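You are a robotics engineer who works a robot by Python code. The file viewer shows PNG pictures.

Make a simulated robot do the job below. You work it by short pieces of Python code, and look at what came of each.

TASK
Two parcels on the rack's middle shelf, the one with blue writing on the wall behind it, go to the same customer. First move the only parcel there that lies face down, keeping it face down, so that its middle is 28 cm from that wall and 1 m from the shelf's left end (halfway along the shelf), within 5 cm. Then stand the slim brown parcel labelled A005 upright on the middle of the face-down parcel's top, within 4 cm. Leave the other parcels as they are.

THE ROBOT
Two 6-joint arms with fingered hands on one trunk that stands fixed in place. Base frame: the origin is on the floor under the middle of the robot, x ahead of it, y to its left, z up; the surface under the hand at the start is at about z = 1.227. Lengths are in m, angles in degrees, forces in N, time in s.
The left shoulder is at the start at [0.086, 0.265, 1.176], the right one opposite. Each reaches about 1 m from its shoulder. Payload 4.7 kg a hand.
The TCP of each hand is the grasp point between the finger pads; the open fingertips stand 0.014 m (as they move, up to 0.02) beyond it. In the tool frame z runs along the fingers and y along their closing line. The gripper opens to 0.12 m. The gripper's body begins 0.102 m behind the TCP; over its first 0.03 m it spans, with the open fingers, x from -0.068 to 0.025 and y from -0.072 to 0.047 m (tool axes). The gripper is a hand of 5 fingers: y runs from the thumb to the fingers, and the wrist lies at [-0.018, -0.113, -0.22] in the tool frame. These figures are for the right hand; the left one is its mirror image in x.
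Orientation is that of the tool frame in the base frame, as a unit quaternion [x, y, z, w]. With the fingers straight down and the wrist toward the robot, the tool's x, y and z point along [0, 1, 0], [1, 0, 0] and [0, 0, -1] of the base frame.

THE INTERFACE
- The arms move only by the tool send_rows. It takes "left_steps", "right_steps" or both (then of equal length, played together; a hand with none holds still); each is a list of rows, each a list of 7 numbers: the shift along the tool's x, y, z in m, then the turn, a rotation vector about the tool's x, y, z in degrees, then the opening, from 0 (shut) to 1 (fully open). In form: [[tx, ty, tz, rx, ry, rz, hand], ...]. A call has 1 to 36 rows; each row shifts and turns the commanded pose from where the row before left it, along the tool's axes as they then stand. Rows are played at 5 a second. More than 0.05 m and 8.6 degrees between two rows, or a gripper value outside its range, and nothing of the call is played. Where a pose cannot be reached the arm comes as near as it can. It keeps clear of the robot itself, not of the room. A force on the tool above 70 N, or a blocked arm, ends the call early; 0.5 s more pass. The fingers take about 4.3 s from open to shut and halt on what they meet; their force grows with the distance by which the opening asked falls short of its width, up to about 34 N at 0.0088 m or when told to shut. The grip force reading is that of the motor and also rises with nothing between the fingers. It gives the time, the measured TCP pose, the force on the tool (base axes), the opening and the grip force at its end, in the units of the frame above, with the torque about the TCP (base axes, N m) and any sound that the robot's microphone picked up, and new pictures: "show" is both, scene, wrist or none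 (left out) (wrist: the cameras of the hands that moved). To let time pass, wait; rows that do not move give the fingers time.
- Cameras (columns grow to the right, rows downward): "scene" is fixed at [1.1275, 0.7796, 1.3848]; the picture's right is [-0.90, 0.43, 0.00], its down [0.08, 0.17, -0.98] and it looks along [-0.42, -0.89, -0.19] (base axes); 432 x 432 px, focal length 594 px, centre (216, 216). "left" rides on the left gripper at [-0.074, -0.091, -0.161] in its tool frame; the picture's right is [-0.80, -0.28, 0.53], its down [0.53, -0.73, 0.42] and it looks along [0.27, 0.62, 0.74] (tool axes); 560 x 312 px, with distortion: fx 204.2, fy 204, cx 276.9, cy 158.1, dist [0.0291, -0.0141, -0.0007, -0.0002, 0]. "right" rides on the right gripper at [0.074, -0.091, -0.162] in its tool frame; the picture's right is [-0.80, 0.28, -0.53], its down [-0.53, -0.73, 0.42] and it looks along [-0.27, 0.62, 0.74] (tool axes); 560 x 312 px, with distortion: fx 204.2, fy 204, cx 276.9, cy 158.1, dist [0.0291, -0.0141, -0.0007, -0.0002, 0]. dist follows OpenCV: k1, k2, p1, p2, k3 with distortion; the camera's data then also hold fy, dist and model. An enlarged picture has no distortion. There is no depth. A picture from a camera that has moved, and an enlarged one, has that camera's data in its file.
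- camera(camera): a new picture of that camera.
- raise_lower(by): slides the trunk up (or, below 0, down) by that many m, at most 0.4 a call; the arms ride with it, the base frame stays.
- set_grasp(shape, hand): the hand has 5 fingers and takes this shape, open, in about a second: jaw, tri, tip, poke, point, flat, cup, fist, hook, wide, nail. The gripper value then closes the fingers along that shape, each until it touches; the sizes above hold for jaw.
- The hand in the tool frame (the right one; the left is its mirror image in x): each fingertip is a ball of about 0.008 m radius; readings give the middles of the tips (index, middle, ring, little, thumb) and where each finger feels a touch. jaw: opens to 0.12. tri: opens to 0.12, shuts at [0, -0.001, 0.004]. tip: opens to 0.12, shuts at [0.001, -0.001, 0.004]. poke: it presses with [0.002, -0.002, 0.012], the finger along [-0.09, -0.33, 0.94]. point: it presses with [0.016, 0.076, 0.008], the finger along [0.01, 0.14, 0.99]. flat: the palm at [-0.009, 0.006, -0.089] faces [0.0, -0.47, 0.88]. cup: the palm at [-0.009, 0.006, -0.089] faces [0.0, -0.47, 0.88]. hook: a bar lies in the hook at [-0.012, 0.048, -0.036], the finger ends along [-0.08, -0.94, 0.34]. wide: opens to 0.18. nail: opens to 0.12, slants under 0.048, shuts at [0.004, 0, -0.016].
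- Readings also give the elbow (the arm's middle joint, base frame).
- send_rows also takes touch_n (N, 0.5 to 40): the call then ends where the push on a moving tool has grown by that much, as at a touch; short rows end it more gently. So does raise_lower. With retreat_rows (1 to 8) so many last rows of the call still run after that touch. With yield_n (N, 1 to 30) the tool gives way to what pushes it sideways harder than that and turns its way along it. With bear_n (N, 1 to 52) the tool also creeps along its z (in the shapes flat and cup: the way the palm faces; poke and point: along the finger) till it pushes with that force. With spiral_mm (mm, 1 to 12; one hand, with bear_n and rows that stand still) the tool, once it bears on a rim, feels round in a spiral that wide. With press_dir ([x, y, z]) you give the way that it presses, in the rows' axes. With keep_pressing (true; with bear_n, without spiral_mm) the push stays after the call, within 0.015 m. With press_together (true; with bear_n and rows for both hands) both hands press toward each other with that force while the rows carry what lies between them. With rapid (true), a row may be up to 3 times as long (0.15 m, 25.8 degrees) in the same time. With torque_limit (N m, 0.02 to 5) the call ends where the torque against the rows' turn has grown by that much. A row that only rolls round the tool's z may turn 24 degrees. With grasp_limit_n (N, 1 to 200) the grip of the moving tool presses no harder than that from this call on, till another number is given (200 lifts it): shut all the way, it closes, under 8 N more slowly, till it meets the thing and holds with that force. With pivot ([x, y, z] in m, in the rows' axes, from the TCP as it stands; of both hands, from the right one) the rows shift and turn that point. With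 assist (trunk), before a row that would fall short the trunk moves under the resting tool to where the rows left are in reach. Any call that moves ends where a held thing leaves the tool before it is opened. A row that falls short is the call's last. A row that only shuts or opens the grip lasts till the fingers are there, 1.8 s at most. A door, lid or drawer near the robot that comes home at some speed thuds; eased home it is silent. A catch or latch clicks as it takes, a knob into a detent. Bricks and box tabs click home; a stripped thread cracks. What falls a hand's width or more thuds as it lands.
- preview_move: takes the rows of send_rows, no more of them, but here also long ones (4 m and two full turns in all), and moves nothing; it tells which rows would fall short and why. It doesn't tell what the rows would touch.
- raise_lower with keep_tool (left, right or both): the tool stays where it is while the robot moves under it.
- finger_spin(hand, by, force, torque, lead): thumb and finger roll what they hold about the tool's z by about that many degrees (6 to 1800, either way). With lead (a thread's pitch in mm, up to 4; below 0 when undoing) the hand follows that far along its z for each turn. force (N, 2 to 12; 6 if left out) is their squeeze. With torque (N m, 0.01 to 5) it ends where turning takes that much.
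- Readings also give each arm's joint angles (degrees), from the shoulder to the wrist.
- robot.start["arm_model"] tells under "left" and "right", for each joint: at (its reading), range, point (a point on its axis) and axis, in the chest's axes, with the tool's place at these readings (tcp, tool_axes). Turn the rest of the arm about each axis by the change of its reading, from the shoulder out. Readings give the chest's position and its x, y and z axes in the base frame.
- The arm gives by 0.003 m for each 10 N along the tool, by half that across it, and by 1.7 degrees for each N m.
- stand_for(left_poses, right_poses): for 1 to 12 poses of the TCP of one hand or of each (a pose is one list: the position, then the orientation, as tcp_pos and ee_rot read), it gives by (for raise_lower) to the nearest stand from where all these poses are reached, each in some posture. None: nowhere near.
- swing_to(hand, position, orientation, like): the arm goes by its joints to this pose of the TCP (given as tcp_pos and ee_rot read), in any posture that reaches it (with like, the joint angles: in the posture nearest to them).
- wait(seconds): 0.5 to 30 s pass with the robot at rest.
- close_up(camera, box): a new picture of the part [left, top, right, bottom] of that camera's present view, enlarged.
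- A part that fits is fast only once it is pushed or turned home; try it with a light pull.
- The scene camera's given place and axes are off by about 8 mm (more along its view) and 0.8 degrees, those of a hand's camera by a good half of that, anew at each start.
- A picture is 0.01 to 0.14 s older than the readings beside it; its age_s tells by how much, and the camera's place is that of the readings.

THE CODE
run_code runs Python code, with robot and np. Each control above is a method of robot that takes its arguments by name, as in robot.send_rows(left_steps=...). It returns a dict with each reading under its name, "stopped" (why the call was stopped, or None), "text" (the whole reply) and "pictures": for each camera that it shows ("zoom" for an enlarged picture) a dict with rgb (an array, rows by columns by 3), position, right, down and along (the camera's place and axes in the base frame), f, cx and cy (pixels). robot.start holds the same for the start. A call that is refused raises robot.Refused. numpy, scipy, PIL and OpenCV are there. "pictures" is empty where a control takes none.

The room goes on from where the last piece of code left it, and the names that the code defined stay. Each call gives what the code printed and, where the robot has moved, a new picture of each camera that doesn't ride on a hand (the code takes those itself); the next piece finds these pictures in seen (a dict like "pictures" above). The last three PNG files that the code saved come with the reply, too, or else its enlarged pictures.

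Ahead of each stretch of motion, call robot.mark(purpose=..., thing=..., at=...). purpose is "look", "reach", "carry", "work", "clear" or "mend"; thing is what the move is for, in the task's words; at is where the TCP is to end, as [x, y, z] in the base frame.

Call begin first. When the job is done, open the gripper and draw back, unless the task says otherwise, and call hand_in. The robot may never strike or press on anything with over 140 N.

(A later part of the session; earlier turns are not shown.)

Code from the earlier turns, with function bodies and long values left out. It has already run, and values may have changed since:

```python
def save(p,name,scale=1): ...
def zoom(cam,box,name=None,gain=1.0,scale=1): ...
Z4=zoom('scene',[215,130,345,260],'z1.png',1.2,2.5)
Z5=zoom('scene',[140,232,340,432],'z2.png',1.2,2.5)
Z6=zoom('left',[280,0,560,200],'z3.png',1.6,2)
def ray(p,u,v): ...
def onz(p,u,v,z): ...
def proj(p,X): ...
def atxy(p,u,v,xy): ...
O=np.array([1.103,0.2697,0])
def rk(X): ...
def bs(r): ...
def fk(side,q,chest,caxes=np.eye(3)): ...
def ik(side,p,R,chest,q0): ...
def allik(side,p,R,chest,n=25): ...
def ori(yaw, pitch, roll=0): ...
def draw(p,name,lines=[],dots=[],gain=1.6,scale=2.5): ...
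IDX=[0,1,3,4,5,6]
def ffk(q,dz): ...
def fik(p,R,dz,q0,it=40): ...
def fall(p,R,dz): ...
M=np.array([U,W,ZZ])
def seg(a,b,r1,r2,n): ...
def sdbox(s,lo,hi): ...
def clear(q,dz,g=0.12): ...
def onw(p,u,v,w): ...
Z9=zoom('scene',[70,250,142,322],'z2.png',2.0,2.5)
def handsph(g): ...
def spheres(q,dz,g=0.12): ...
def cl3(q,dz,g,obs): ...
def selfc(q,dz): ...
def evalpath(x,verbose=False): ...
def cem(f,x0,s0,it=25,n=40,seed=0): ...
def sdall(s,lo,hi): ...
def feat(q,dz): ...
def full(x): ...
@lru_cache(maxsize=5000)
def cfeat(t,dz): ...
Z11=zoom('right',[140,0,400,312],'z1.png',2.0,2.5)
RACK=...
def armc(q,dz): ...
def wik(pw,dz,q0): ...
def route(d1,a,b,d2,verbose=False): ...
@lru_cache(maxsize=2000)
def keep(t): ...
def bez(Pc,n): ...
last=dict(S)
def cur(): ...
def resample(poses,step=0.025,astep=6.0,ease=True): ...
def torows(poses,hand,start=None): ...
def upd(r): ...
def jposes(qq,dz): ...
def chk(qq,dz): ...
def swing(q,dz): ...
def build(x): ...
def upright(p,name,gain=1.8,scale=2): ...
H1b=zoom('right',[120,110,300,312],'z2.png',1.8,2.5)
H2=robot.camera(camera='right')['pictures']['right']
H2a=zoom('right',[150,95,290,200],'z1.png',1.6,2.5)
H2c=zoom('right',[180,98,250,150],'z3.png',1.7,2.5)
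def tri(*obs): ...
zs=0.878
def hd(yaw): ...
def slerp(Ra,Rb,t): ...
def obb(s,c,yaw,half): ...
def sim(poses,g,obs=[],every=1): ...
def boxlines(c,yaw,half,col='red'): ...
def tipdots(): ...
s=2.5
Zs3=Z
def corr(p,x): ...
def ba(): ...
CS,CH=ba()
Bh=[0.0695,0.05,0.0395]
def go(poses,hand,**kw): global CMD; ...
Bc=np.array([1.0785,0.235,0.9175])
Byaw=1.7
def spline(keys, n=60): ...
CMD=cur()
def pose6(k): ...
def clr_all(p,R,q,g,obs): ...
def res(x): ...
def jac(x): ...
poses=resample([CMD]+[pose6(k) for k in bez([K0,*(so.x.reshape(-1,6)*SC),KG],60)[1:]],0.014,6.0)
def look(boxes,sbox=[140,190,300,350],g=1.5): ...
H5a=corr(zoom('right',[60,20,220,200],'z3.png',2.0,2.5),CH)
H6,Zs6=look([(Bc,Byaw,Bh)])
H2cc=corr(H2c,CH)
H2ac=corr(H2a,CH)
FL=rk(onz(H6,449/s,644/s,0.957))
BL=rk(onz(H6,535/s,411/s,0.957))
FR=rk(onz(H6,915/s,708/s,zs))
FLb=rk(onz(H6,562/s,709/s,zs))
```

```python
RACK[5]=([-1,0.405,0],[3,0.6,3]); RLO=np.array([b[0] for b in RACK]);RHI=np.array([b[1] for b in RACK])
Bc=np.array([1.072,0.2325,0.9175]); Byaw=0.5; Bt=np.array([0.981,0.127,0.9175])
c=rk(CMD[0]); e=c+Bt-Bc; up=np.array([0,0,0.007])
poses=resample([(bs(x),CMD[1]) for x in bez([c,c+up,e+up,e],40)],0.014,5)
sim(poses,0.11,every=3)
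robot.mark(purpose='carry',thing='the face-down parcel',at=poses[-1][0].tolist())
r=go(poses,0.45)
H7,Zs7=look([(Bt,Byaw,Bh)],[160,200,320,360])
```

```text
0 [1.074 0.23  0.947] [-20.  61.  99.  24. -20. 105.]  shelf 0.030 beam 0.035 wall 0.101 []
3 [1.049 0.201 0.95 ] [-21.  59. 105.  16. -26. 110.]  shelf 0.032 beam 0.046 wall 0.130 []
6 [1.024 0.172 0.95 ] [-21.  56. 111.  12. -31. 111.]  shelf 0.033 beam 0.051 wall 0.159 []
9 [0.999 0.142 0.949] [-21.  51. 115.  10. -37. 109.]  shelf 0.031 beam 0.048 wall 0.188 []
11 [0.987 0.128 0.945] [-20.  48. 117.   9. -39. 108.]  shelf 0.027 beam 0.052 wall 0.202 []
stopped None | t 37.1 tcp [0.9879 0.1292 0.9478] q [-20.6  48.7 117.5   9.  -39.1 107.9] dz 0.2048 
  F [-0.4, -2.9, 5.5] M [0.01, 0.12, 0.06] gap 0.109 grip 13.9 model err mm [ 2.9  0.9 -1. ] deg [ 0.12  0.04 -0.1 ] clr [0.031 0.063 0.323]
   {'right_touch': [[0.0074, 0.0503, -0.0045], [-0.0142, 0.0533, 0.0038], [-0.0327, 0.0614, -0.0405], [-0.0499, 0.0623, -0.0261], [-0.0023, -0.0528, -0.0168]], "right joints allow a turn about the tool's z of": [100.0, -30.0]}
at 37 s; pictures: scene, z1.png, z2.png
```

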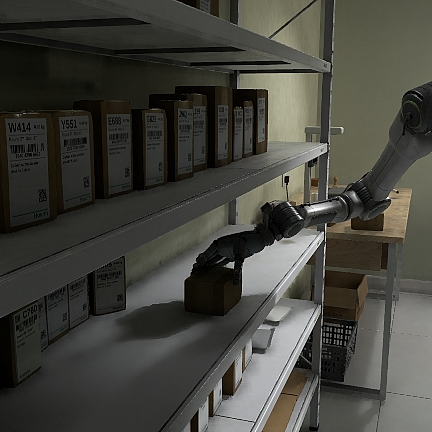

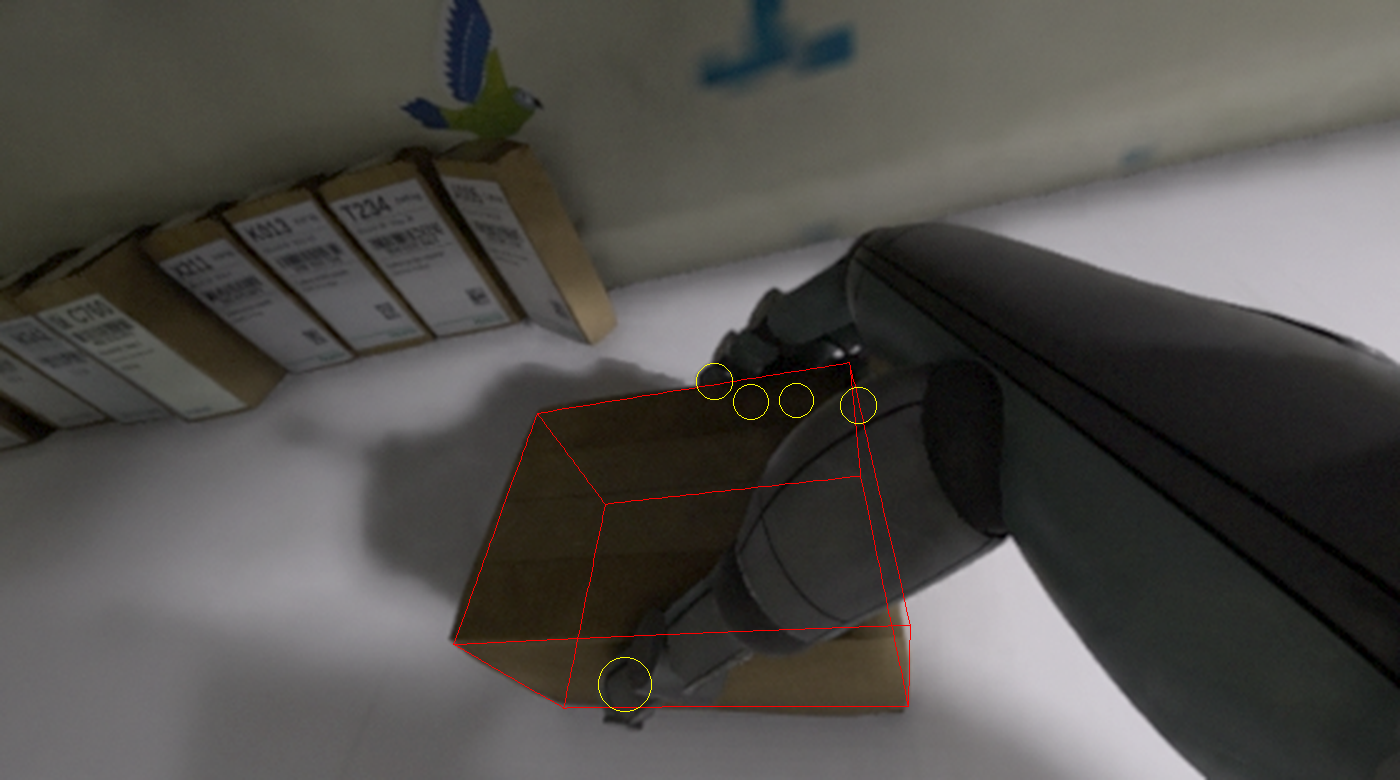

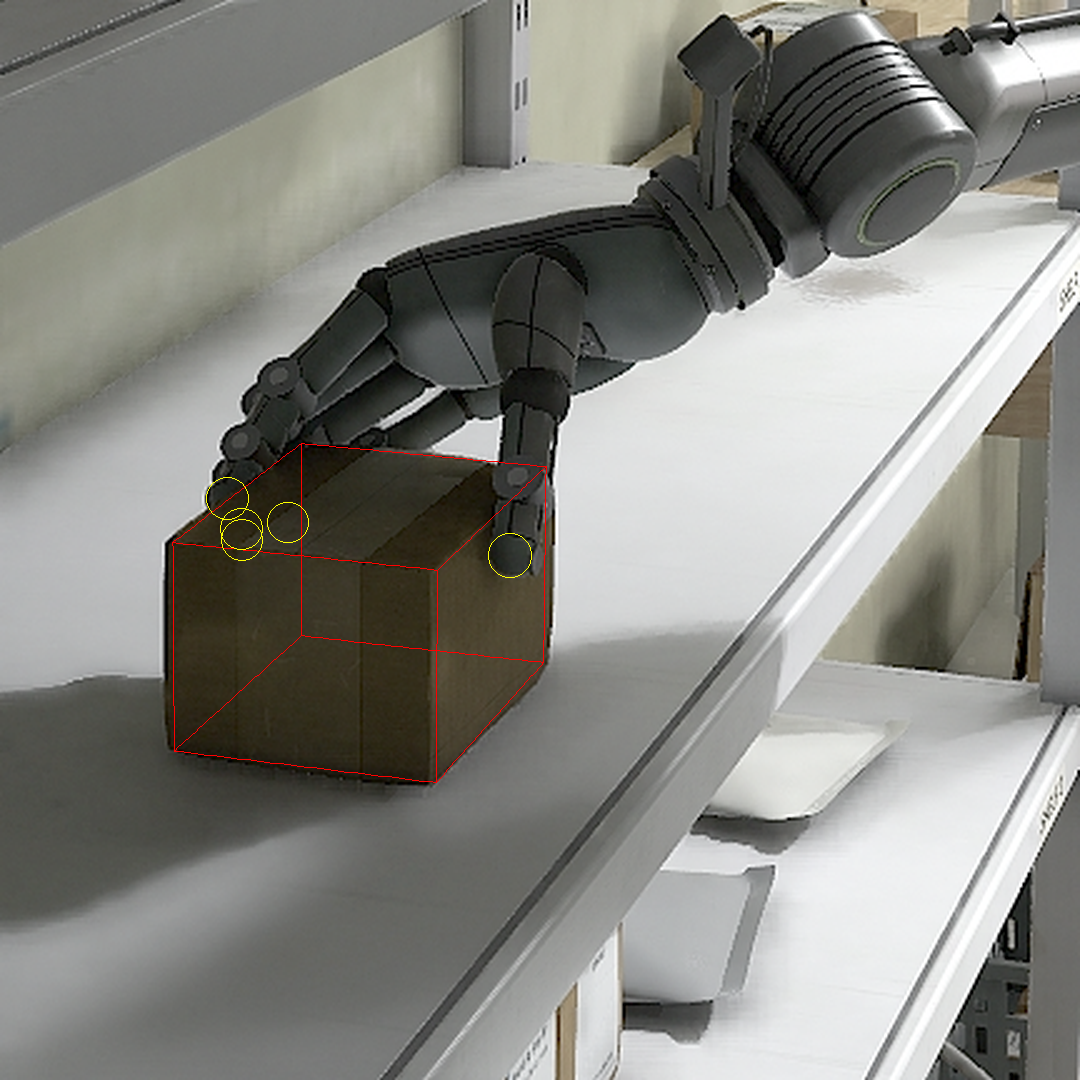

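```python
def line2(obs):
    A_=[];b=[]
    for p,u,v in obs:
        o,d=ray(p,u,v); o=rk(o); d=M@d; n=np.array([-d[2],d[1]]); n/=np.linalg.norm(n); A_.append(n); b.append(n@o[1:])
    x=np.linalg.lstsq(np.array(A_),np.array(b),rcond=None)[0]; return x.round(4),(np.array(A_)@x-b).round(4)
Z11c=corr(Z11,CH); H1bc=corr(H1b,CH)
print('beam bottom',line2([(Z11c,465/s,2/s),(Z11c,665/s,568/s),(Zs3,0,373/s),(Zs3,730/s,2/s)]))
print('upper seam',line2([(Z11c,565/s,138/s),(Z11c,710/s,508/s),(corr(Z4,CS),370/s,330/s)]))
print('mid seam',line2([(Z11c,560/s,760/s),(corr(H2,CH),700/s,776/s),(corr(Z5,CS),550/s,522/s),(H1bc,528/s,775/s)]))
RACK[1]=([-0.03,-0.004,1.19],[2,0.03,1.228]); RACK[0]=([-0.03,-0.004,0.84],[2,0.43,0.878]); RACK[2]=([-0.03,0.0,1.198],[2,0.43,1.228])
RLO=np.array([b[0] for b in RACK]);RHI=np.array([b[1] for b in RACK])
Acn=np.array([0.8476,0.3573,0.95]); Ayaw=54.4; Ah=[0.015,0.041,0.072]; Bc=np.array([0.981,0.1275,0.9175]); Bh=[0.071,0.051,0.0395]
OB=(Bc,0.5,Bh); OA=(Acn,Ayaw,Ah); OT=(np.array([0.66,0.39,0.953]),0,[0.132,0.016,0.075])
for z in [0.99,1.0]:
  for pit in [12,15,18,21]:
    g=Acn-0.012*hd(Ayaw); g[2]=z
    q,e,sh,be,wa,ob=clr_all(bs(g),ori(Ayaw,pit),[13,33,0,82,-28,-34,143],0.06,[OB]); st=f'{z} {pit} {q[IDX].round(0)} beam {be:.3f} wall {wa:.3f} box {ob:.3f} |'
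    for yaw in [30,40,54]:
        t=Bc-0.012*hd(yaw); t[2]=z+0.079+0.008
        q2,e,sh,be,wa,ob=clr_all(bs(t),ori(yaw,pit),q,0.03,[OB]); st+=f' y{yaw} {q2[IDX].round(0)} {be:.3f}'
    print(st)
```

```text
beam bottom (array([0.0002, 1.2018]), array([-0.001 ,  0.0009,  0.0007, -0.0007]))
upper seam (array([0.0191, 1.224 ]), array([-0.,  0.,  0.]))
mid seam (array([0.0116, 0.8797]), array([ 0.0008, -0.0001, -0.0011,  0.0005]))
0.99 12 [ 11.  32.  82. -32. -30. 148.] beam 0.075 wall 0.012 box 0.010 | y30 [-11.  17. 133. -47. -72. 137.] 0.040 y40 [-16.  26. 134. -38. -65. 141.] 0.037 y54 [-22.  40. 132. -29. -52. 150.] 0.025
0.99 15 [ 11.  33.  83. -26. -32. 141.] beam 0.067 wall 0.011 box 0.022 | y30 [-10.  18. 134. -44. -76. 133.] 0.034 y40 [-15.  28. 135. -34. -69. 137.] 0.033 y54 [-21.  42. 133. -25. -56. 146.] 0.021
0.99 18 [ 12.  33.  84. -21. -35. 135.] beam 0.060 wall 0.011 box 0.031 | y30 [ -9.  20. 136. -41. -80. 130.] 0.029 y40 [-14.  29. 137. -31. -73. 134.] 0.028 y54 [-21.  43. 135. -22. -59. 143.] 0.017
0.99 21 [ 12.  34.  85. -17. -39. 130.] beam 0.053 wall 0.011 box 0.040 | y30 [ -8.  21. 137. -39. -84. 127.] 0.023 y40 [-13.  30. 138. -28. -77. 132.] 0.023 y54 [-20.  45. 136. -18. -63. 141.] 0.013
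1.0 12 [ 11.  33.  83. -30. -31. 146.] beam 0.065 wall 0.012 box 0.020 | y30 [-11.  18. 134. -46. -74. 136.] 0.040 y40 [-15.  27. 135. -36. -67. 140.] 0.037 y54 [-22.  42. 133. -28. -54. 150.] 0.025
1.0 15 [ 11.  33.  85. -24. -34. 140.] beam 0.057 wall 0.011 box 0.030 | y30 [-10.  19. 136. -43. -78. 132.] 0.034 y40 [-15.  29. 137. -33. -71. 137.] 0.033 y54 [-21.  43. 135. -24. -58. 147.] 0.021
1.0 18 [ 12.  34.  86. -19. -37. 134.] beam 0.050 wall 0.011 box 0.039 | y30 [ -8.  20. 137. -41. -82. 129.] 0.029 y40 [-13.  30. 138. -30. -75. 134.] 0.028 y54 [-20.  45. 136. -21. -61. 144.] 0.017
1.0 21 [ 12.  34.  87. -16. -40. 129.] beam 0.043 wall 0.011 box 0.047 | y30 [ -7.  22. 138. -38. -86. 126.] 0.023 y40 [-12.  31. 139. -28. -79. 131.] 0.023 y54 [-20.  46. 137. -17. -64. 141.] 0.013
at 37 s; pictures: none, as the robot has not moved
```

```python
RACK[1]=([-0.03,-0.003,1.195],[2,0.03,1.228]); RLO=np.array([b[0] for b in RACK]);RHI=np.array([b[1] for b in RACK])
PA=16; GA=Acn-0.008*hd(Ayaw); GA[2]=0.993; preA=GA-0.062*hd(Ayaw)+[0,0,0.005]
c=rk(CMD[0])
K=[np.r_[c,77,40,0],np.r_[c+[0,0.0,0.075],72,25,0],np.r_[preA-0.06*hd(Ayaw)+[0,0,0.022],Ayaw+2,PA,0],np.r_[preA,Ayaw,PA,0]]
poses=resample([pose6(k) for k in bez(K,60)],0.017,5); n=len(poses)
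hand=np.interp(np.arange(n),[0,4,n-1],[0.75,0.75,0.31])
sim(poses,hand*0.18,[OB,OA])
print(robot.preview_move(right_steps=torows(poses,hand,start=CMD))['text'])
```

```text
0 [0.987 0.129 0.953] [-21.  49. 118.   7. -38. 111.]  shelf 0.036 beam 0.053 wall 0.189 [0.004, 0.161]
1 [0.986 0.134 0.968] [-21.  49. 118.   4. -37. 117.]  shelf 0.048 beam 0.043 wall 0.185 [0.008, 0.159]
2 [0.983 0.144 0.981] [-21.  50. 118.   1. -36. 122.]  shelf 0.058 beam 0.036 wall 0.175 [0.013, 0.153]
3 [0.98  0.156 0.99 ] [-20.  49. 118.  -2. -36. 127.]  shelf 0.066 beam 0.032 wall 0.164 [0.022, 0.146]
4 [0.976 0.17  0.997] [-18.  49. 116.  -5. -36. 130.]  shelf 0.071 beam 0.029 wall 0.151 [0.029, 0.137]
5 [0.972 0.185 1.002] [-16.  48. 115.  -7. -37. 132.]  shelf 0.075 beam 0.030 wall 0.141 [0.034, 0.129]
6 [0.967 0.199 1.006] [-14.  47. 113.  -8. -37. 134.]  shelf 0.077 beam 0.031 wall 0.132 [0.035, 0.12]
7 [0.962 0.214 1.009] [-12.  46. 111. -10. -37. 136.]  shelf 0.079 beam 0.032 wall 0.122 [0.034, 0.11]
8 [0.957 0.229 1.01 ] [-10.  45. 109. -12. -37. 137.]  shelf 0.080 beam 0.033 wall 0.108 [0.033, 0.099]
9 [0.951 0.244 1.011] [ -8.  44. 107. -13. -37. 138.]  shelf 0.079 beam 0.035 wall 0.098 [0.033, 0.088]
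10 [0.945 0.259 1.01 ] [ -6.  43. 105. -15. -37. 139.]  shelf 0.079 beam 0.038 wall 0.088 [0.032, 0.077]
11 [0.937 0.273 1.009] [ -4.  41. 102. -17. -37. 140.]  shelf 0.077 beam 0.041 wall 0.079 [0.033, 0.065]
12 [0.93  0.287 1.008] [ -2.  40. 100. -18. -37. 140.]  shelf 0.075 beam 0.045 wall 0.065 [0.031, 0.054]
13 [0.921 0.3   1.005] [  1.  39.  97. -20. -37. 141.]  shelf 0.071 beam 0.049 wall 0.057 [0.03, 0.042]
14 [0.91  0.312 1.001] [  3.  37.  94. -21. -37. 141.]  shelf 0.067 beam 0.054 wall 0.050 [0.028, 0.029]
15 [0.905 0.317 0.998] [  4.  36.  93. -22. -36. 141.]  shelf 0.065 beam 0.057 wall 0.045 [0.026, 0.024]
every row is in reach
right fingertips at the last pose, as now bent (base frame): [[0.71, -0.652, 1.003], [0.705, -0.655, 0.984], [0.696, -0.669, 0.966], [0.669, -0.67, 0.955], [0.686, -0.532, 0.997]]
at 37 s; pictures: scene
```

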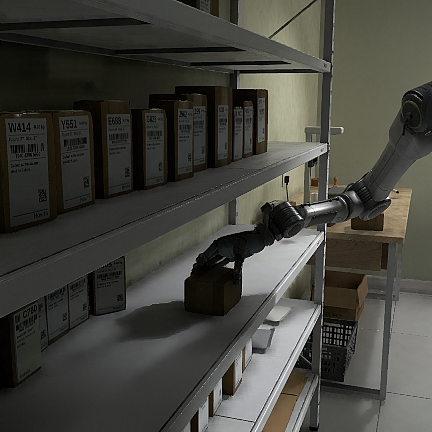

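```python
robot.mark(purpose='clear',thing='the face-down parcel',at=CMD[0].tolist())
r=go([CMD],0.82)
hand=np.interp(np.arange(n),[0,2,n-2],[0.82,0.82,0.31])
if r['stopped'] is None:
    robot.mark(purpose='reach',thing='the slim brown parcel labelled A005',at=poses[-1][0].tolist())
    r=go(poses,hand)
print(last['right_fingertips'])
H8,Zs8=look([OB,OA],[70,180,270,380],g=1.9)
H8a=corr(zoom('right',[170,110,360,290]),CH); draw(H8a,'z3.png',boxlines(*OA),tipdots(),gain=2)
```

```text
stopped None | t 40.9 tcp [0.9877 0.1292 0.9481] q [-20.7  48.7 117.6   8.5 -38.8 108.3] dz 0.2045 
  F [-1.0, -0.4, 0.9] M [-0.02, 0.02, 0.0] gap 0.1481 grip 0.1 model err mm [ 2.9  0.7 -1.9] deg [0.07 0.14 0.03] clr [0.034 0.068 0.322]
   {'left_mean force': [-0.12, -0.07, 0.0], 'right_mean force': [0.01, -0.09, 0.12], "right joints allow a turn about the tool's z of": [100.0, -30.0]}
stopped None | t 44.6 tcp [0.9057 0.3165 0.9975] q [  3.5  36.6  93.2 -22.3 -36.  141.3] dz 0.2039 
  F [-0.2, -0.5, -0.7] M [-0.01, -0.01, 0.01] gap 0.0557 grip 0.0 model err mm [ 3.1  1.  -1.4] deg [-0.03  0.14 -0.  ] clr [0.022 0.102 0.282]
   {"right joints allow a turn about the tool's z of": [100.0, -20.0]}
[[0.0073, 0.0363, 0.0049], [-0.0124, 0.0364, 0.0046], [-0.0324, 0.0371, 0.0001], [-0.0506, 0.038, -0.0152], [0.0001, -0.0363, 0.0035]]
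None (312, 560, 3) {'position': array([ 0.5432, -0.5317,  1.1122]), 'right': array([-0.6677, -0.4007, -0.6274]), 'down': array([ 0.1305,  0.7667, -0.6286]), 'along': array([ 0.7329, -0.5016, -0.4597]), 'f': 355.8, 'cx': 300.3, 'cy': 83.6, 'age_s': 0.087}
at 45 s; pictures: scene, z1.png, z2.png, z3.png
```

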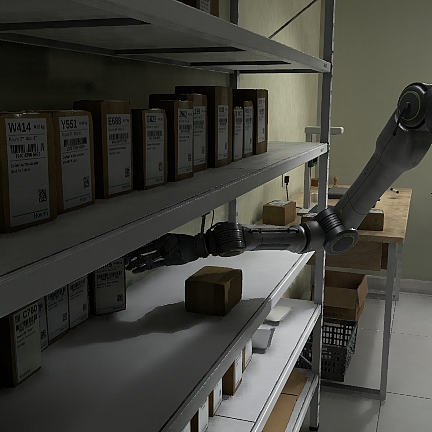

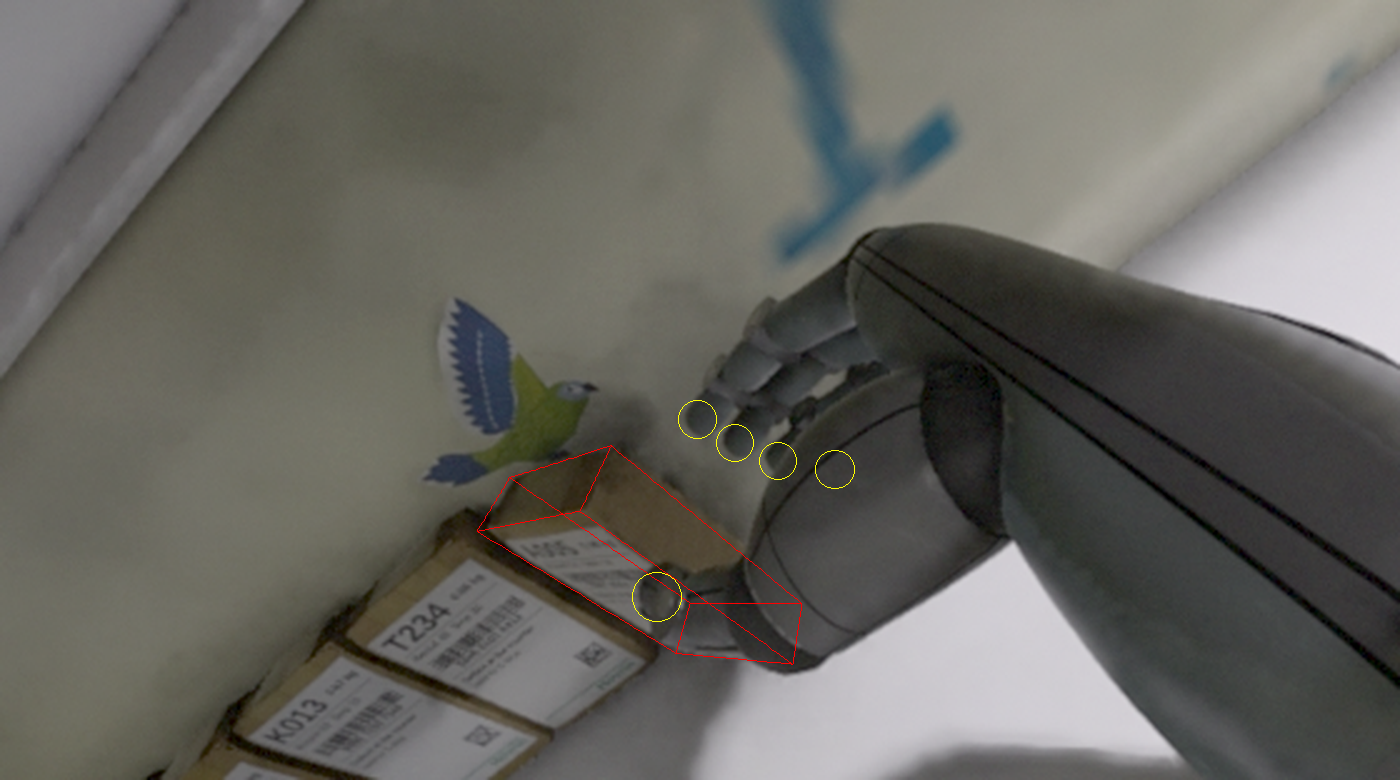

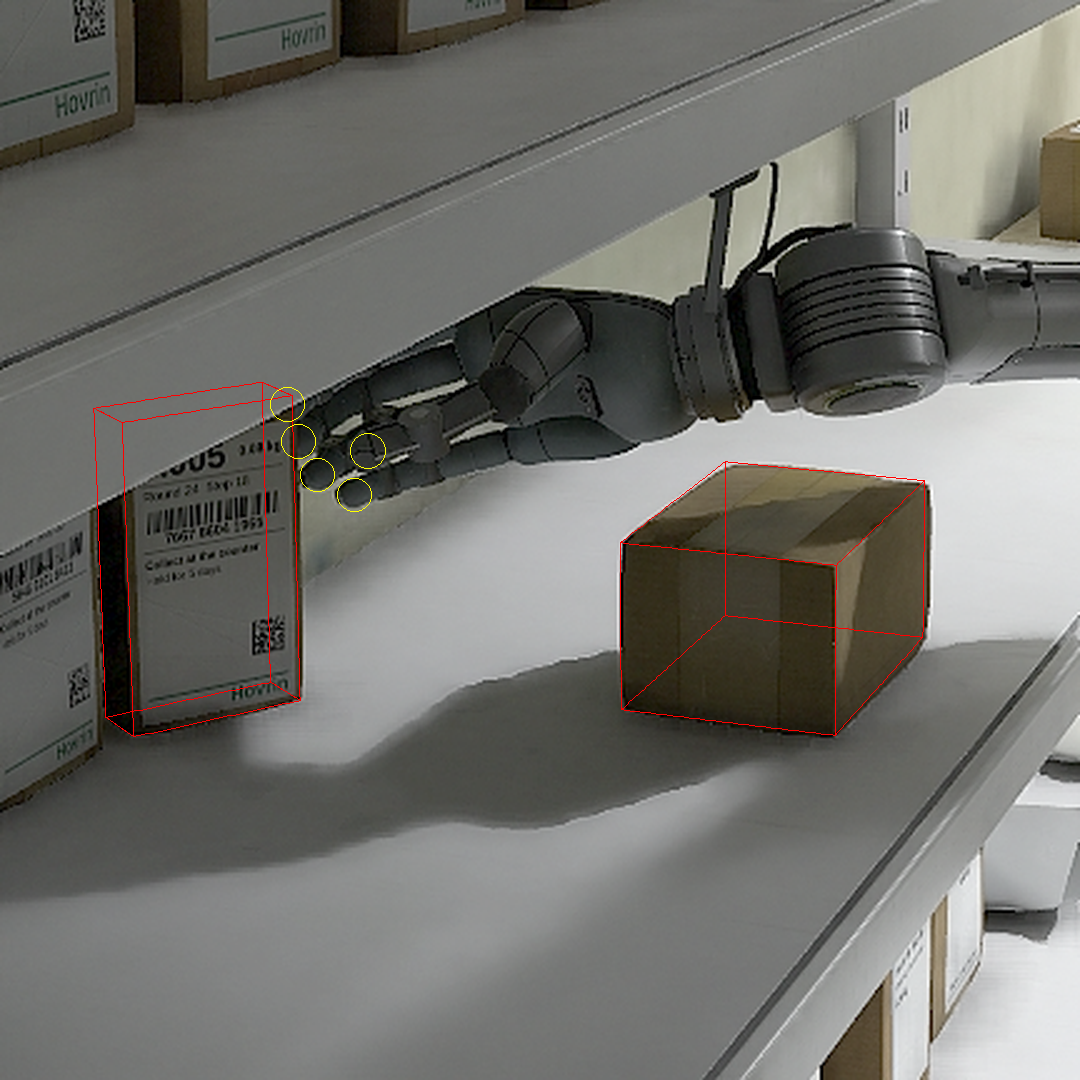

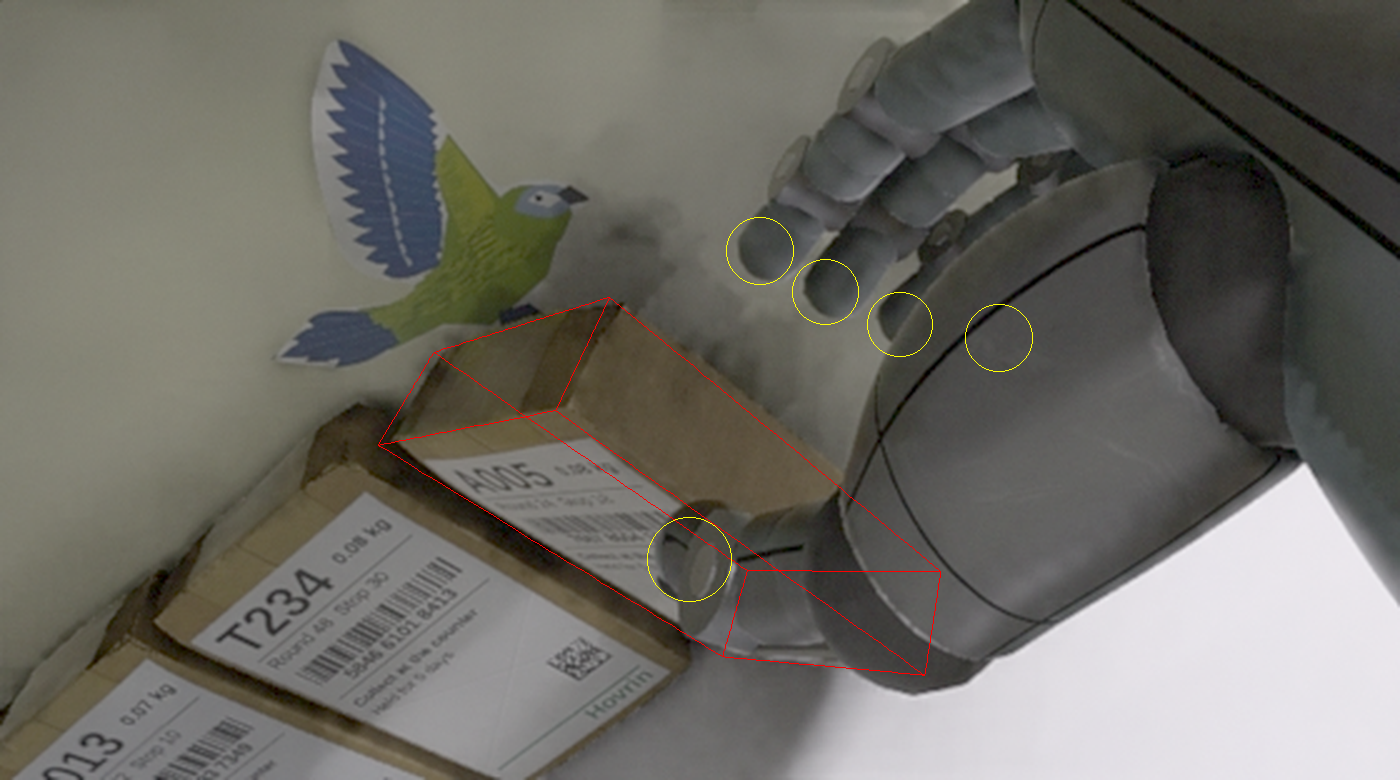

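```python
poses=resample([CMD,(bs(GA),ori(Ayaw,PA))],0.014,5); n=len(poses)
robot.mark(purpose='reach',thing='the slim brown parcel labelled A005',at=bs(GA).tolist())
r=go(poses+[poses[-1]]*3,[0.31]*(n-2)+[0.29,0.27,0.27,0.08,0.08],grasp_limit_n=10)
print(last['right_fingertips'])
H9,Zs9=look([OB,OA],[70,200,220,350],g=1.9)
```

```text
stopped None | t 47.7 tcp [0.8546 0.3542 0.9936] q [ 11.8  33.2  83.8 -23.4 -33.7 138.4] dz 0.2039 
  F [0.0, -0.3, -0.5] M [-0.01, 0.04, -0.01] gap 0.0289 grip 9.7 model err mm [ 4.4  1.  -3. ] deg [-0.01  0.14  0.02] clr [-0.015  0.094  0.259]
   {'left_mean force': [-0.14, 0.07, 0.13], 'right_mean force': [-0.03, -0.02, 0.08], 'right_touch': [[0.0073, 0.0164, 0.0058], [-0.0127, 0.0158, 0.0048], [-0.0322, 0.015, -0.0007], None, [-0.0002, -0.0163, 0.0026]], "right joints allow a turn about the tool's z of": [120.0, -20.0]}
[[0.0076, 0.0229, 0.006], [-0.0142, 0.0231, 0.0056], [-0.0328, 0.0216, 0.0002], [-0.0506, 0.0205, -0.0149], [0.0009, -0.0225, 0.0029]]
at 48 s; pictures: scene, z1.png, z2.png
```

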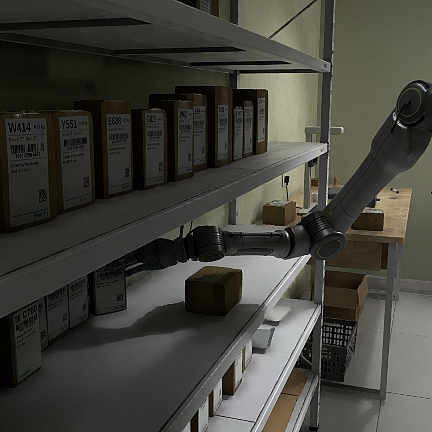

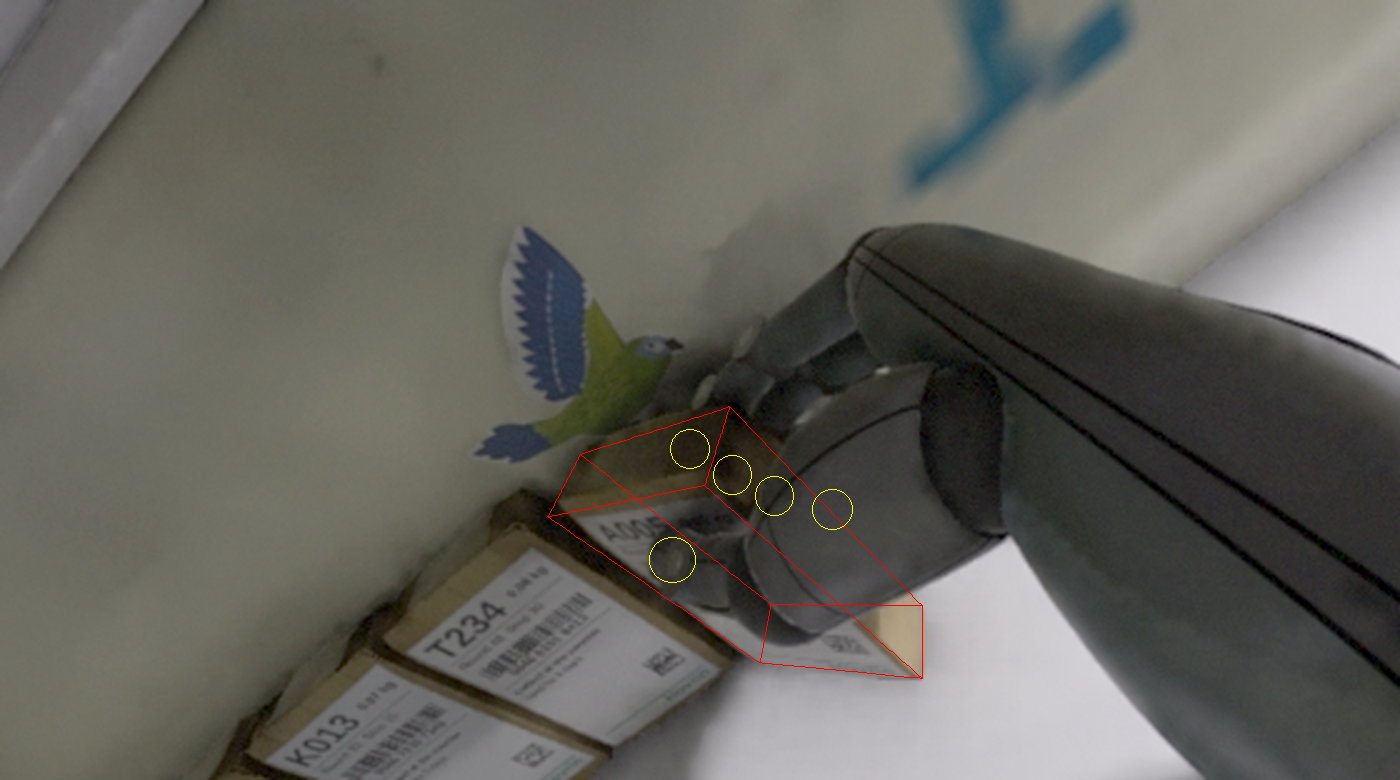

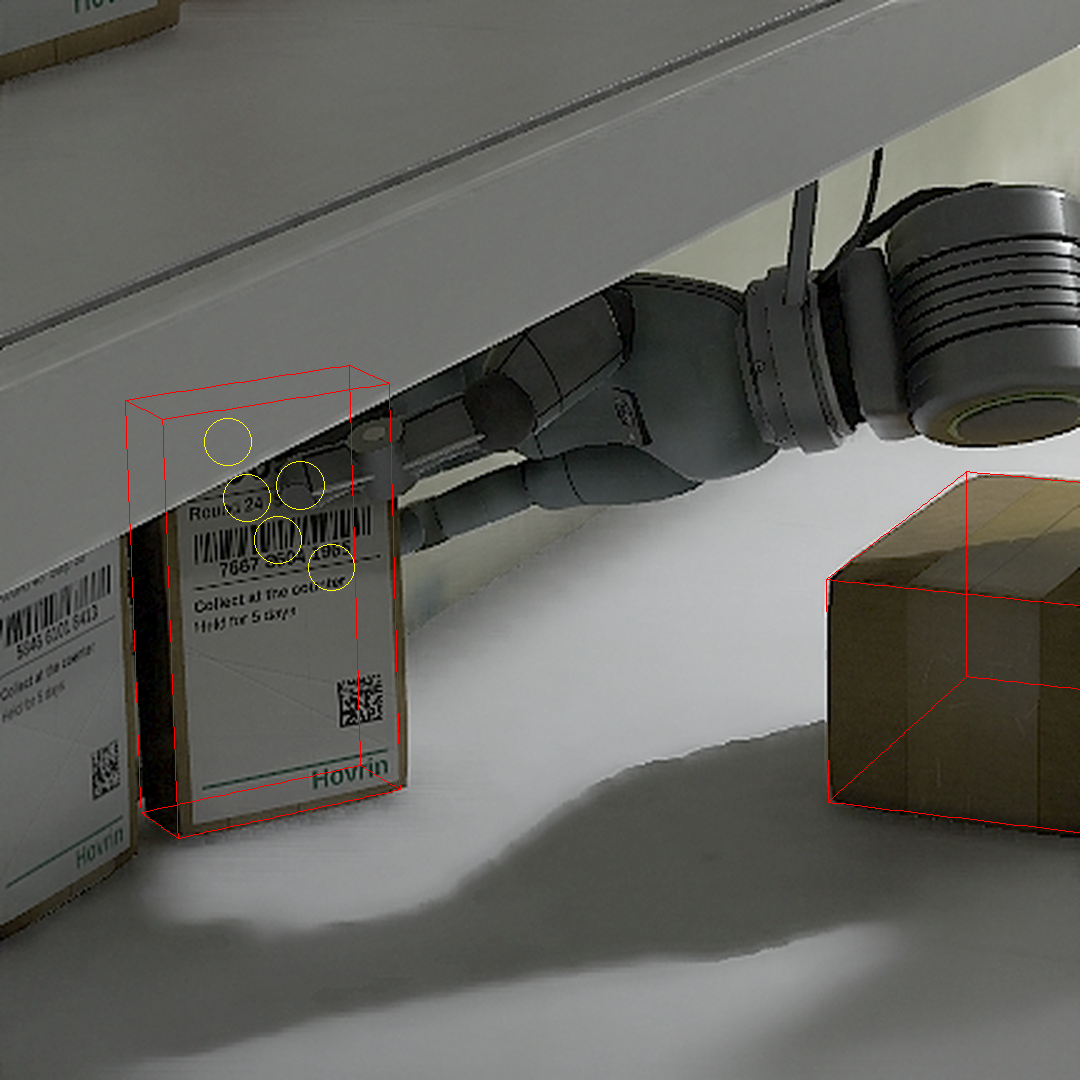

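```python
c=rk(CMD[0]); pT,RT=CMD
import itertools
h_=hd(Ayaw); r_=np.array([h_[1],-h_[0],0])
Apts=np.array([bs(Acn+a*Ah[0]*r_+b*Ah[1]*h_+[0,0,cc*Ah[2]]) for a in(-1,1) for b in np.linspace(-1,1,5) for cc in np.linspace(-1,1,9)]); Aloc=(Apts-pT)@RT
YP=45; TP=Bc-0.008*hd(YP); TP[2]=GA[2]+0.079
keys=[[*c,Ayaw,PA],[0.862,0.342,1.006,54,PA],[0.864,0.29,1.024,51,PA],[0.853,0.20,1.028,44,PA],[0.85,0.14,1.031,40,PA],[0.851,0.115,1.055,39,PA],[0.866,0.113,1.088,40,PA],[0.93,0.118,1.093,43,PA],[TP[0],TP[1],TP[2]+0.012,YP,PA]]
poses=resample([CMD]+spline(keys,120)[1:],0.016,5)
sim(poses,0.03,[OB,OT])
print([ (round(float(obb(np.c_[(Aloc@R.T+p-O)@M.T,np.zeros(len(Aloc))],*OB).min()),3),round(float(obb(np.c_[(Aloc@R.T+p-O)@M.T,np.zeros(len(Aloc))],*OT).min()),3)) for p,R in poses])
print(len(poses),robot.preview_move(right_steps=torows(poses,0.08,start=CMD))['text'])
```

```text
0 [0.858 0.349 0.999] [ 11.  33.  85. -23. -35. 138.]  shelf 0.065 beam 0.056 wall 0.025 [0.032, 0.056]
1 [0.862 0.338 1.008] [ 10.  34.  89. -22. -38. 137.]  shelf 0.075 beam 0.046 wall 0.036 [0.04, 0.066]
2 [0.863 0.324 1.015] [  9.  33.  93. -22. -41. 137.]  shelf 0.082 beam 0.039 wall 0.050 [0.044, 0.076]
3 [0.864 0.309 1.02 ] [  8.  32.  96. -23. -44. 137.]  shelf 0.087 beam 0.034 wall 0.065 [0.046, 0.083]
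4 [0.864 0.294 1.024] [  7.  31.  99. -24. -46. 136.]  shelf 0.090 beam 0.031 wall 0.080 [0.045, 0.092]
5 [0.864 0.279 1.025] [  6.  30. 102. -26. -49. 136.]  shelf 0.091 beam 0.030 wall 0.096 [0.041, 0.101]
6 [0.862 0.263 1.026] [  5.  28. 104. -28. -51. 135.]  shelf 0.092 beam 0.029 wall 0.112 [0.039, 0.112]
7 [0.86  0.248 1.026] [  4.  25. 107. -30. -53. 135.]  shelf 0.093 beam 0.028 wall 0.127 [0.032, 0.123]
8 [0.857 0.232 1.027] [  4.  23. 109. -32. -55. 134.]  shelf 0.093 beam 0.028 wall 0.143 [0.028, 0.134]
9 [0.855 0.217 1.027] [  3.  20. 111. -35. -57. 133.]  shelf 0.094 beam 0.027 wall 0.159 [0.027, 0.147]
10 [0.853 0.201 1.028] [  2.  18. 113. -37. -58. 132.]  shelf 0.095 beam 0.024 wall 0.174 [0.021, 0.16]
11 [0.852 0.186 1.029] [  2.  15. 115. -39. -59. 131.]  shelf 0.095 beam 0.023 wall 0.190 [0.019, 0.174]
12 [0.851 0.17  1.029] [  1.  12. 116. -42. -60. 129.]  shelf 0.096 beam 0.023 wall 0.206 [0.02, 0.189]
13 [0.85  0.155 1.03 ] [ -0.  10. 118. -44. -61. 128.]  shelf 0.096 beam 0.025 wall 0.222 [0.02, 0.204]
14 [0.85  0.139 1.031] [ -1.   7. 120. -46. -61. 127.]  shelf 0.098 beam 0.032 wall 0.238 [0.022, 0.218]
15 [0.85  0.126 1.039] [ -2.   5. 122. -47. -61. 125.]  shelf 0.105 beam 0.036 wall 0.251 [0.029, 0.232]
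16 [0.851 0.116 1.051] [ -2.   3. 124. -48. -63. 123.]  shelf 0.118 beam 0.039 wall 0.261 [0.042, 0.242]
17 [0.853 0.114 1.066] [ -1.   4. 127. -46. -65. 120.]  shelf 0.133 beam 0.037 wall 0.263 [0.056, 0.247]
18 [0.859 0.113 1.08 ] [ -1.   5. 129. -44. -67. 119.]  shelf 0.147 beam 0.037 wall 0.264 [0.069, 0.252]
19 [0.871 0.113 1.089] [ -1.   8. 131. -41. -69. 118.]  shelf 0.156 beam 0.037 wall 0.264 [0.077, 0.258]
20 [0.886 0.114 1.091] [ -3.  11. 133. -39. -70. 120.]  shelf 0.158 beam 0.036 wall 0.262 [0.079, 0.263]
21 [0.902 0.116 1.092] [ -5.  15. 134. -36. -71. 122.]  shelf 0.159 beam 0.034 wall 0.261 [0.08, 0.269]
22 [0.918 0.117 1.093] [ -6.  18. 135. -34. -71. 124.]  shelf 0.159 beam 0.033 wall 0.259 [0.08, 0.275]
23 [0.933 0.118 1.093] [ -8.  22. 136. -32. -71. 127.]  shelf 0.160 beam 0.031 wall 0.258 [0.081, 0.281]
24 [0.949 0.119 1.092] [-10.  26. 136. -31. -71. 130.]  shelf 0.158 beam 0.030 wall 0.257 [0.079, 0.288]
25 [0.964 0.12  1.089] [-13.  29. 136. -29. -70. 133.]  shelf 0.156 beam 0.028 wall 0.255 [0.077, 0.296]
26 [0.979 0.121 1.086] [-15.  32. 136. -29. -68. 137.]  shelf 0.153 beam 0.027 wall 0.254 [0.074, 0.304]
27 [0.987 0.122 1.084] [-16.  34. 136. -28. -68. 139.]  shelf 0.151 beam 0.027 wall 0.254 [0.072, 0.308]
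[(0.144, 0.019), (0.132, 0.029), (0.118, 0.04), (0.104, 0.048), (0.089, 0.057), (0.074, 0.068), (0.062, 0.08), (0.051, 0.092), (0.044, 0.105), (0.034, 0.118), (0.025, 0.132), (0.024, 0.147), (0.025, 0.162), (0.027, 0.176), (0.027, 0.191), (0.027, 0.205), (0.027, 0.214), (0.025, 0.217), (0.02, 0.219), (0.018, 0.222), (0.019, 0.225), (0.02, 0.23), (0.021, 0.235), (0.021, 0.241), (0.02, 0.248), (0.017, 0.256), (0.014, 0.264), (0.012, 0.268)]
28 every row is in reach
right fingertips at the last pose, as now bent (base frame): [[0.504, -0.542, 1.089], [0.498, -0.542, 1.07], [0.488, -0.541, 1.052], [0.469, -0.541, 1.039], [0.5, -0.496, 1.084]]
at 48 s; pictures: scene
```

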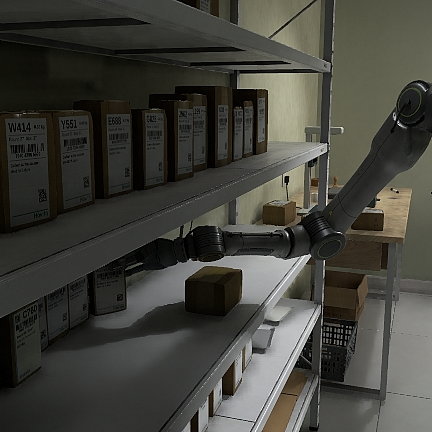

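```python
keys=[[*c,Ayaw,PA],[0.862,0.342,1.006,54,PA],[0.863,0.29,1.024,51,PA],[0.851,0.20,1.028,44,PA],[0.847,0.14,1.031,40,PA],[0.847,0.115,1.056,39,PA],[0.863,0.113,1.09,40,PA],[0.93,0.118,1.094,43,PA],[TP[0],TP[1],TP[2]+0.012,YP,PA]]
poses=resample([CMD]+spline(keys,120)[1:],0.0145,5)
robot.mark(purpose='carry',thing='the slim brown parcel labelled A005',at=bs(TP).tolist())
r=go(poses,0.08)
OA2=(np.array([Bc[0],Bc[1],0.95+0.079+0.012]),YP,Ah)
H10,Zs10=look([OB,OA2],[150,190,280,320],g=1.7)
```

```text
stopped None | t 54.5 tcp [0.9885 0.123  1.0839] q [-16.7  34.1 136.  -28.5 -67.3 139.2] dz 0.2045 
  F [1.1, 0.1, -0.5] M [-0.01, -0.02, 0.02] gap 0.0289 grip 10.1 model err mm [ 3.6  0.4 -1.3] deg [-0.    0.1  -0.05] clr [0.028 0.077 0.219]
   {'right_touch': [[0.0068, 0.017, 0.005], [-0.0114, 0.0162, 0.0051], [-0.0317, 0.0153, 0.0005], [-0.0515, 0.0141, -0.0151], [-0.0009, -0.0161, 0.0019]], "right joints allow a turn about the tool's z of": [40.0, -140.0]}
at 54 s; pictures: scene, z1.png, z2.png
```

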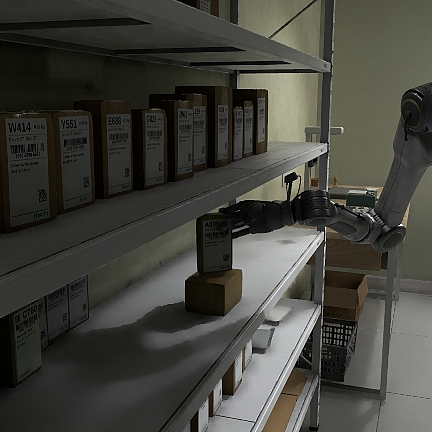

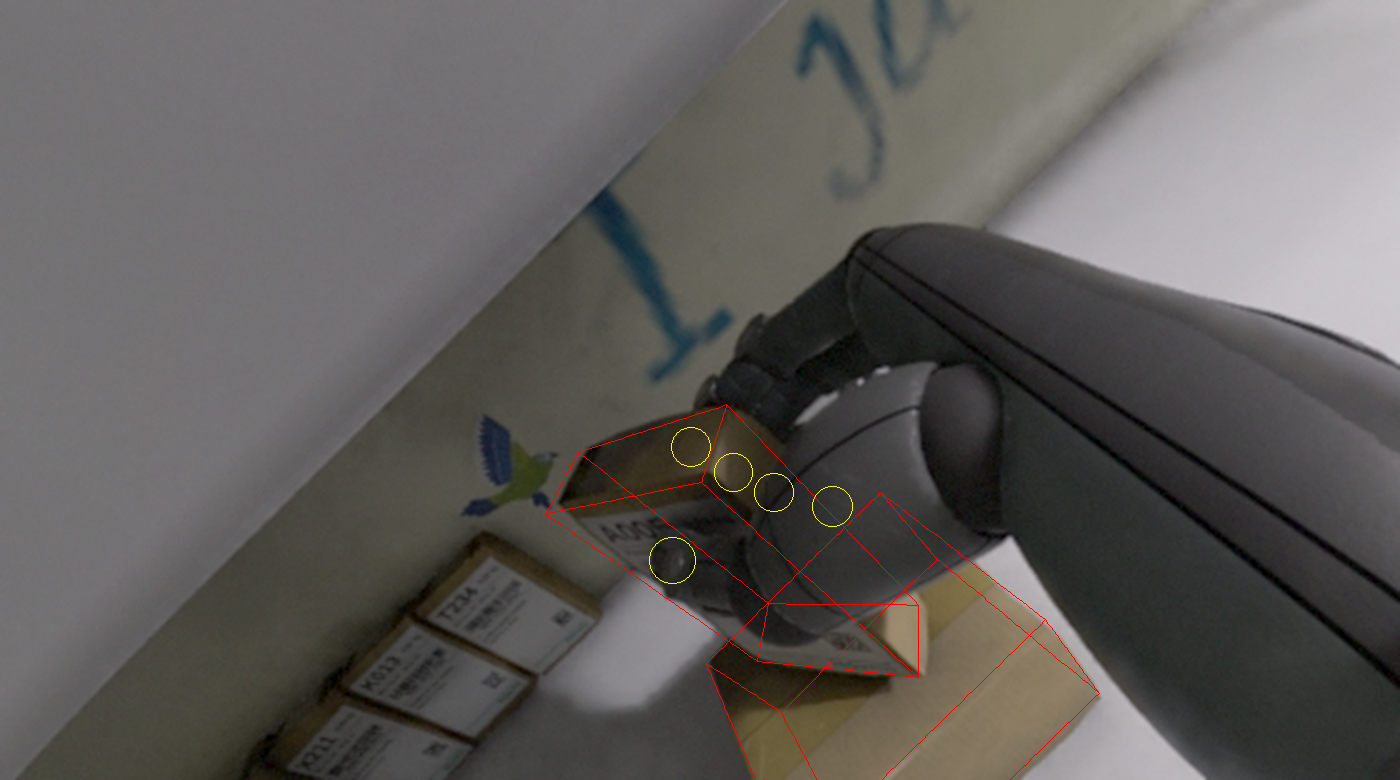

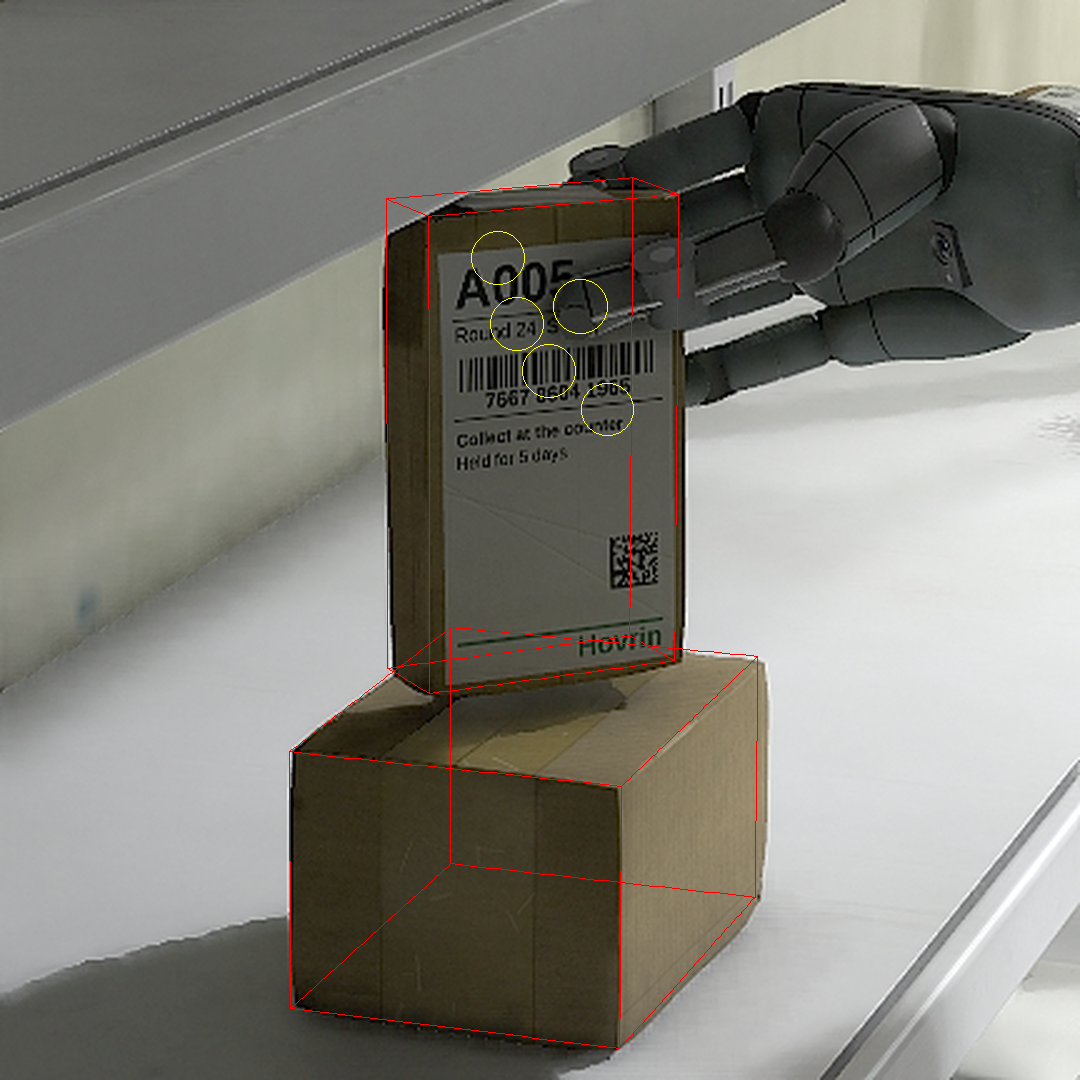

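```python
p0,R0=CMD
poses=[(p0-[0,0,d],R0) for d in np.cumsum([0.004,0.004,0.002,0.0015,0.001,0.001,0.001,0.001])]
r=go(poses,0.08,touch_n=2.0)
OA2=(np.array([Bc[0],Bc[1],0.95+0.079]),YP,Ah)
H11,Zs11=look([OB,OA2],[150,190,280,320],g=1.7)
```

```text
stopped stopped in row 4 (right hand): the force on the tool changed by as much as was asked; the commanded pose now lies on the row's line, as far along as the tool got | t 55.7 tcp [0.9865 0.122  1.0769] q [-16.7  32.9 135.1 -29.3 -66.2 138.9] dz 0.2045 
  F [-0.7, 0.2, 0.7] M [-0.01, 0.01, 0.02] gap 0.0285 grip 10.4 model err mm [ 2.8  1.6 -1.9] deg [0.03 0.1  0.08] clr [0.028 0.081 0.219]
   {'right_touch': [[0.0066, 0.0173, 0.0054], [-0.0122, 0.0162, 0.0054], [-0.0322, 0.0153, 0.0008], None, [0.0005, -0.016, 0.0031]], "right joints allow a turn about the tool's z of": [40.0, -140.0], 'stopped in row 4 (right hand)': "the force on the tool changed by as much as was asked; the commanded pose now lies on the row's line, as far along as the tool got"}
at 56 s; pictures: scene, z1.png, z2.png
```

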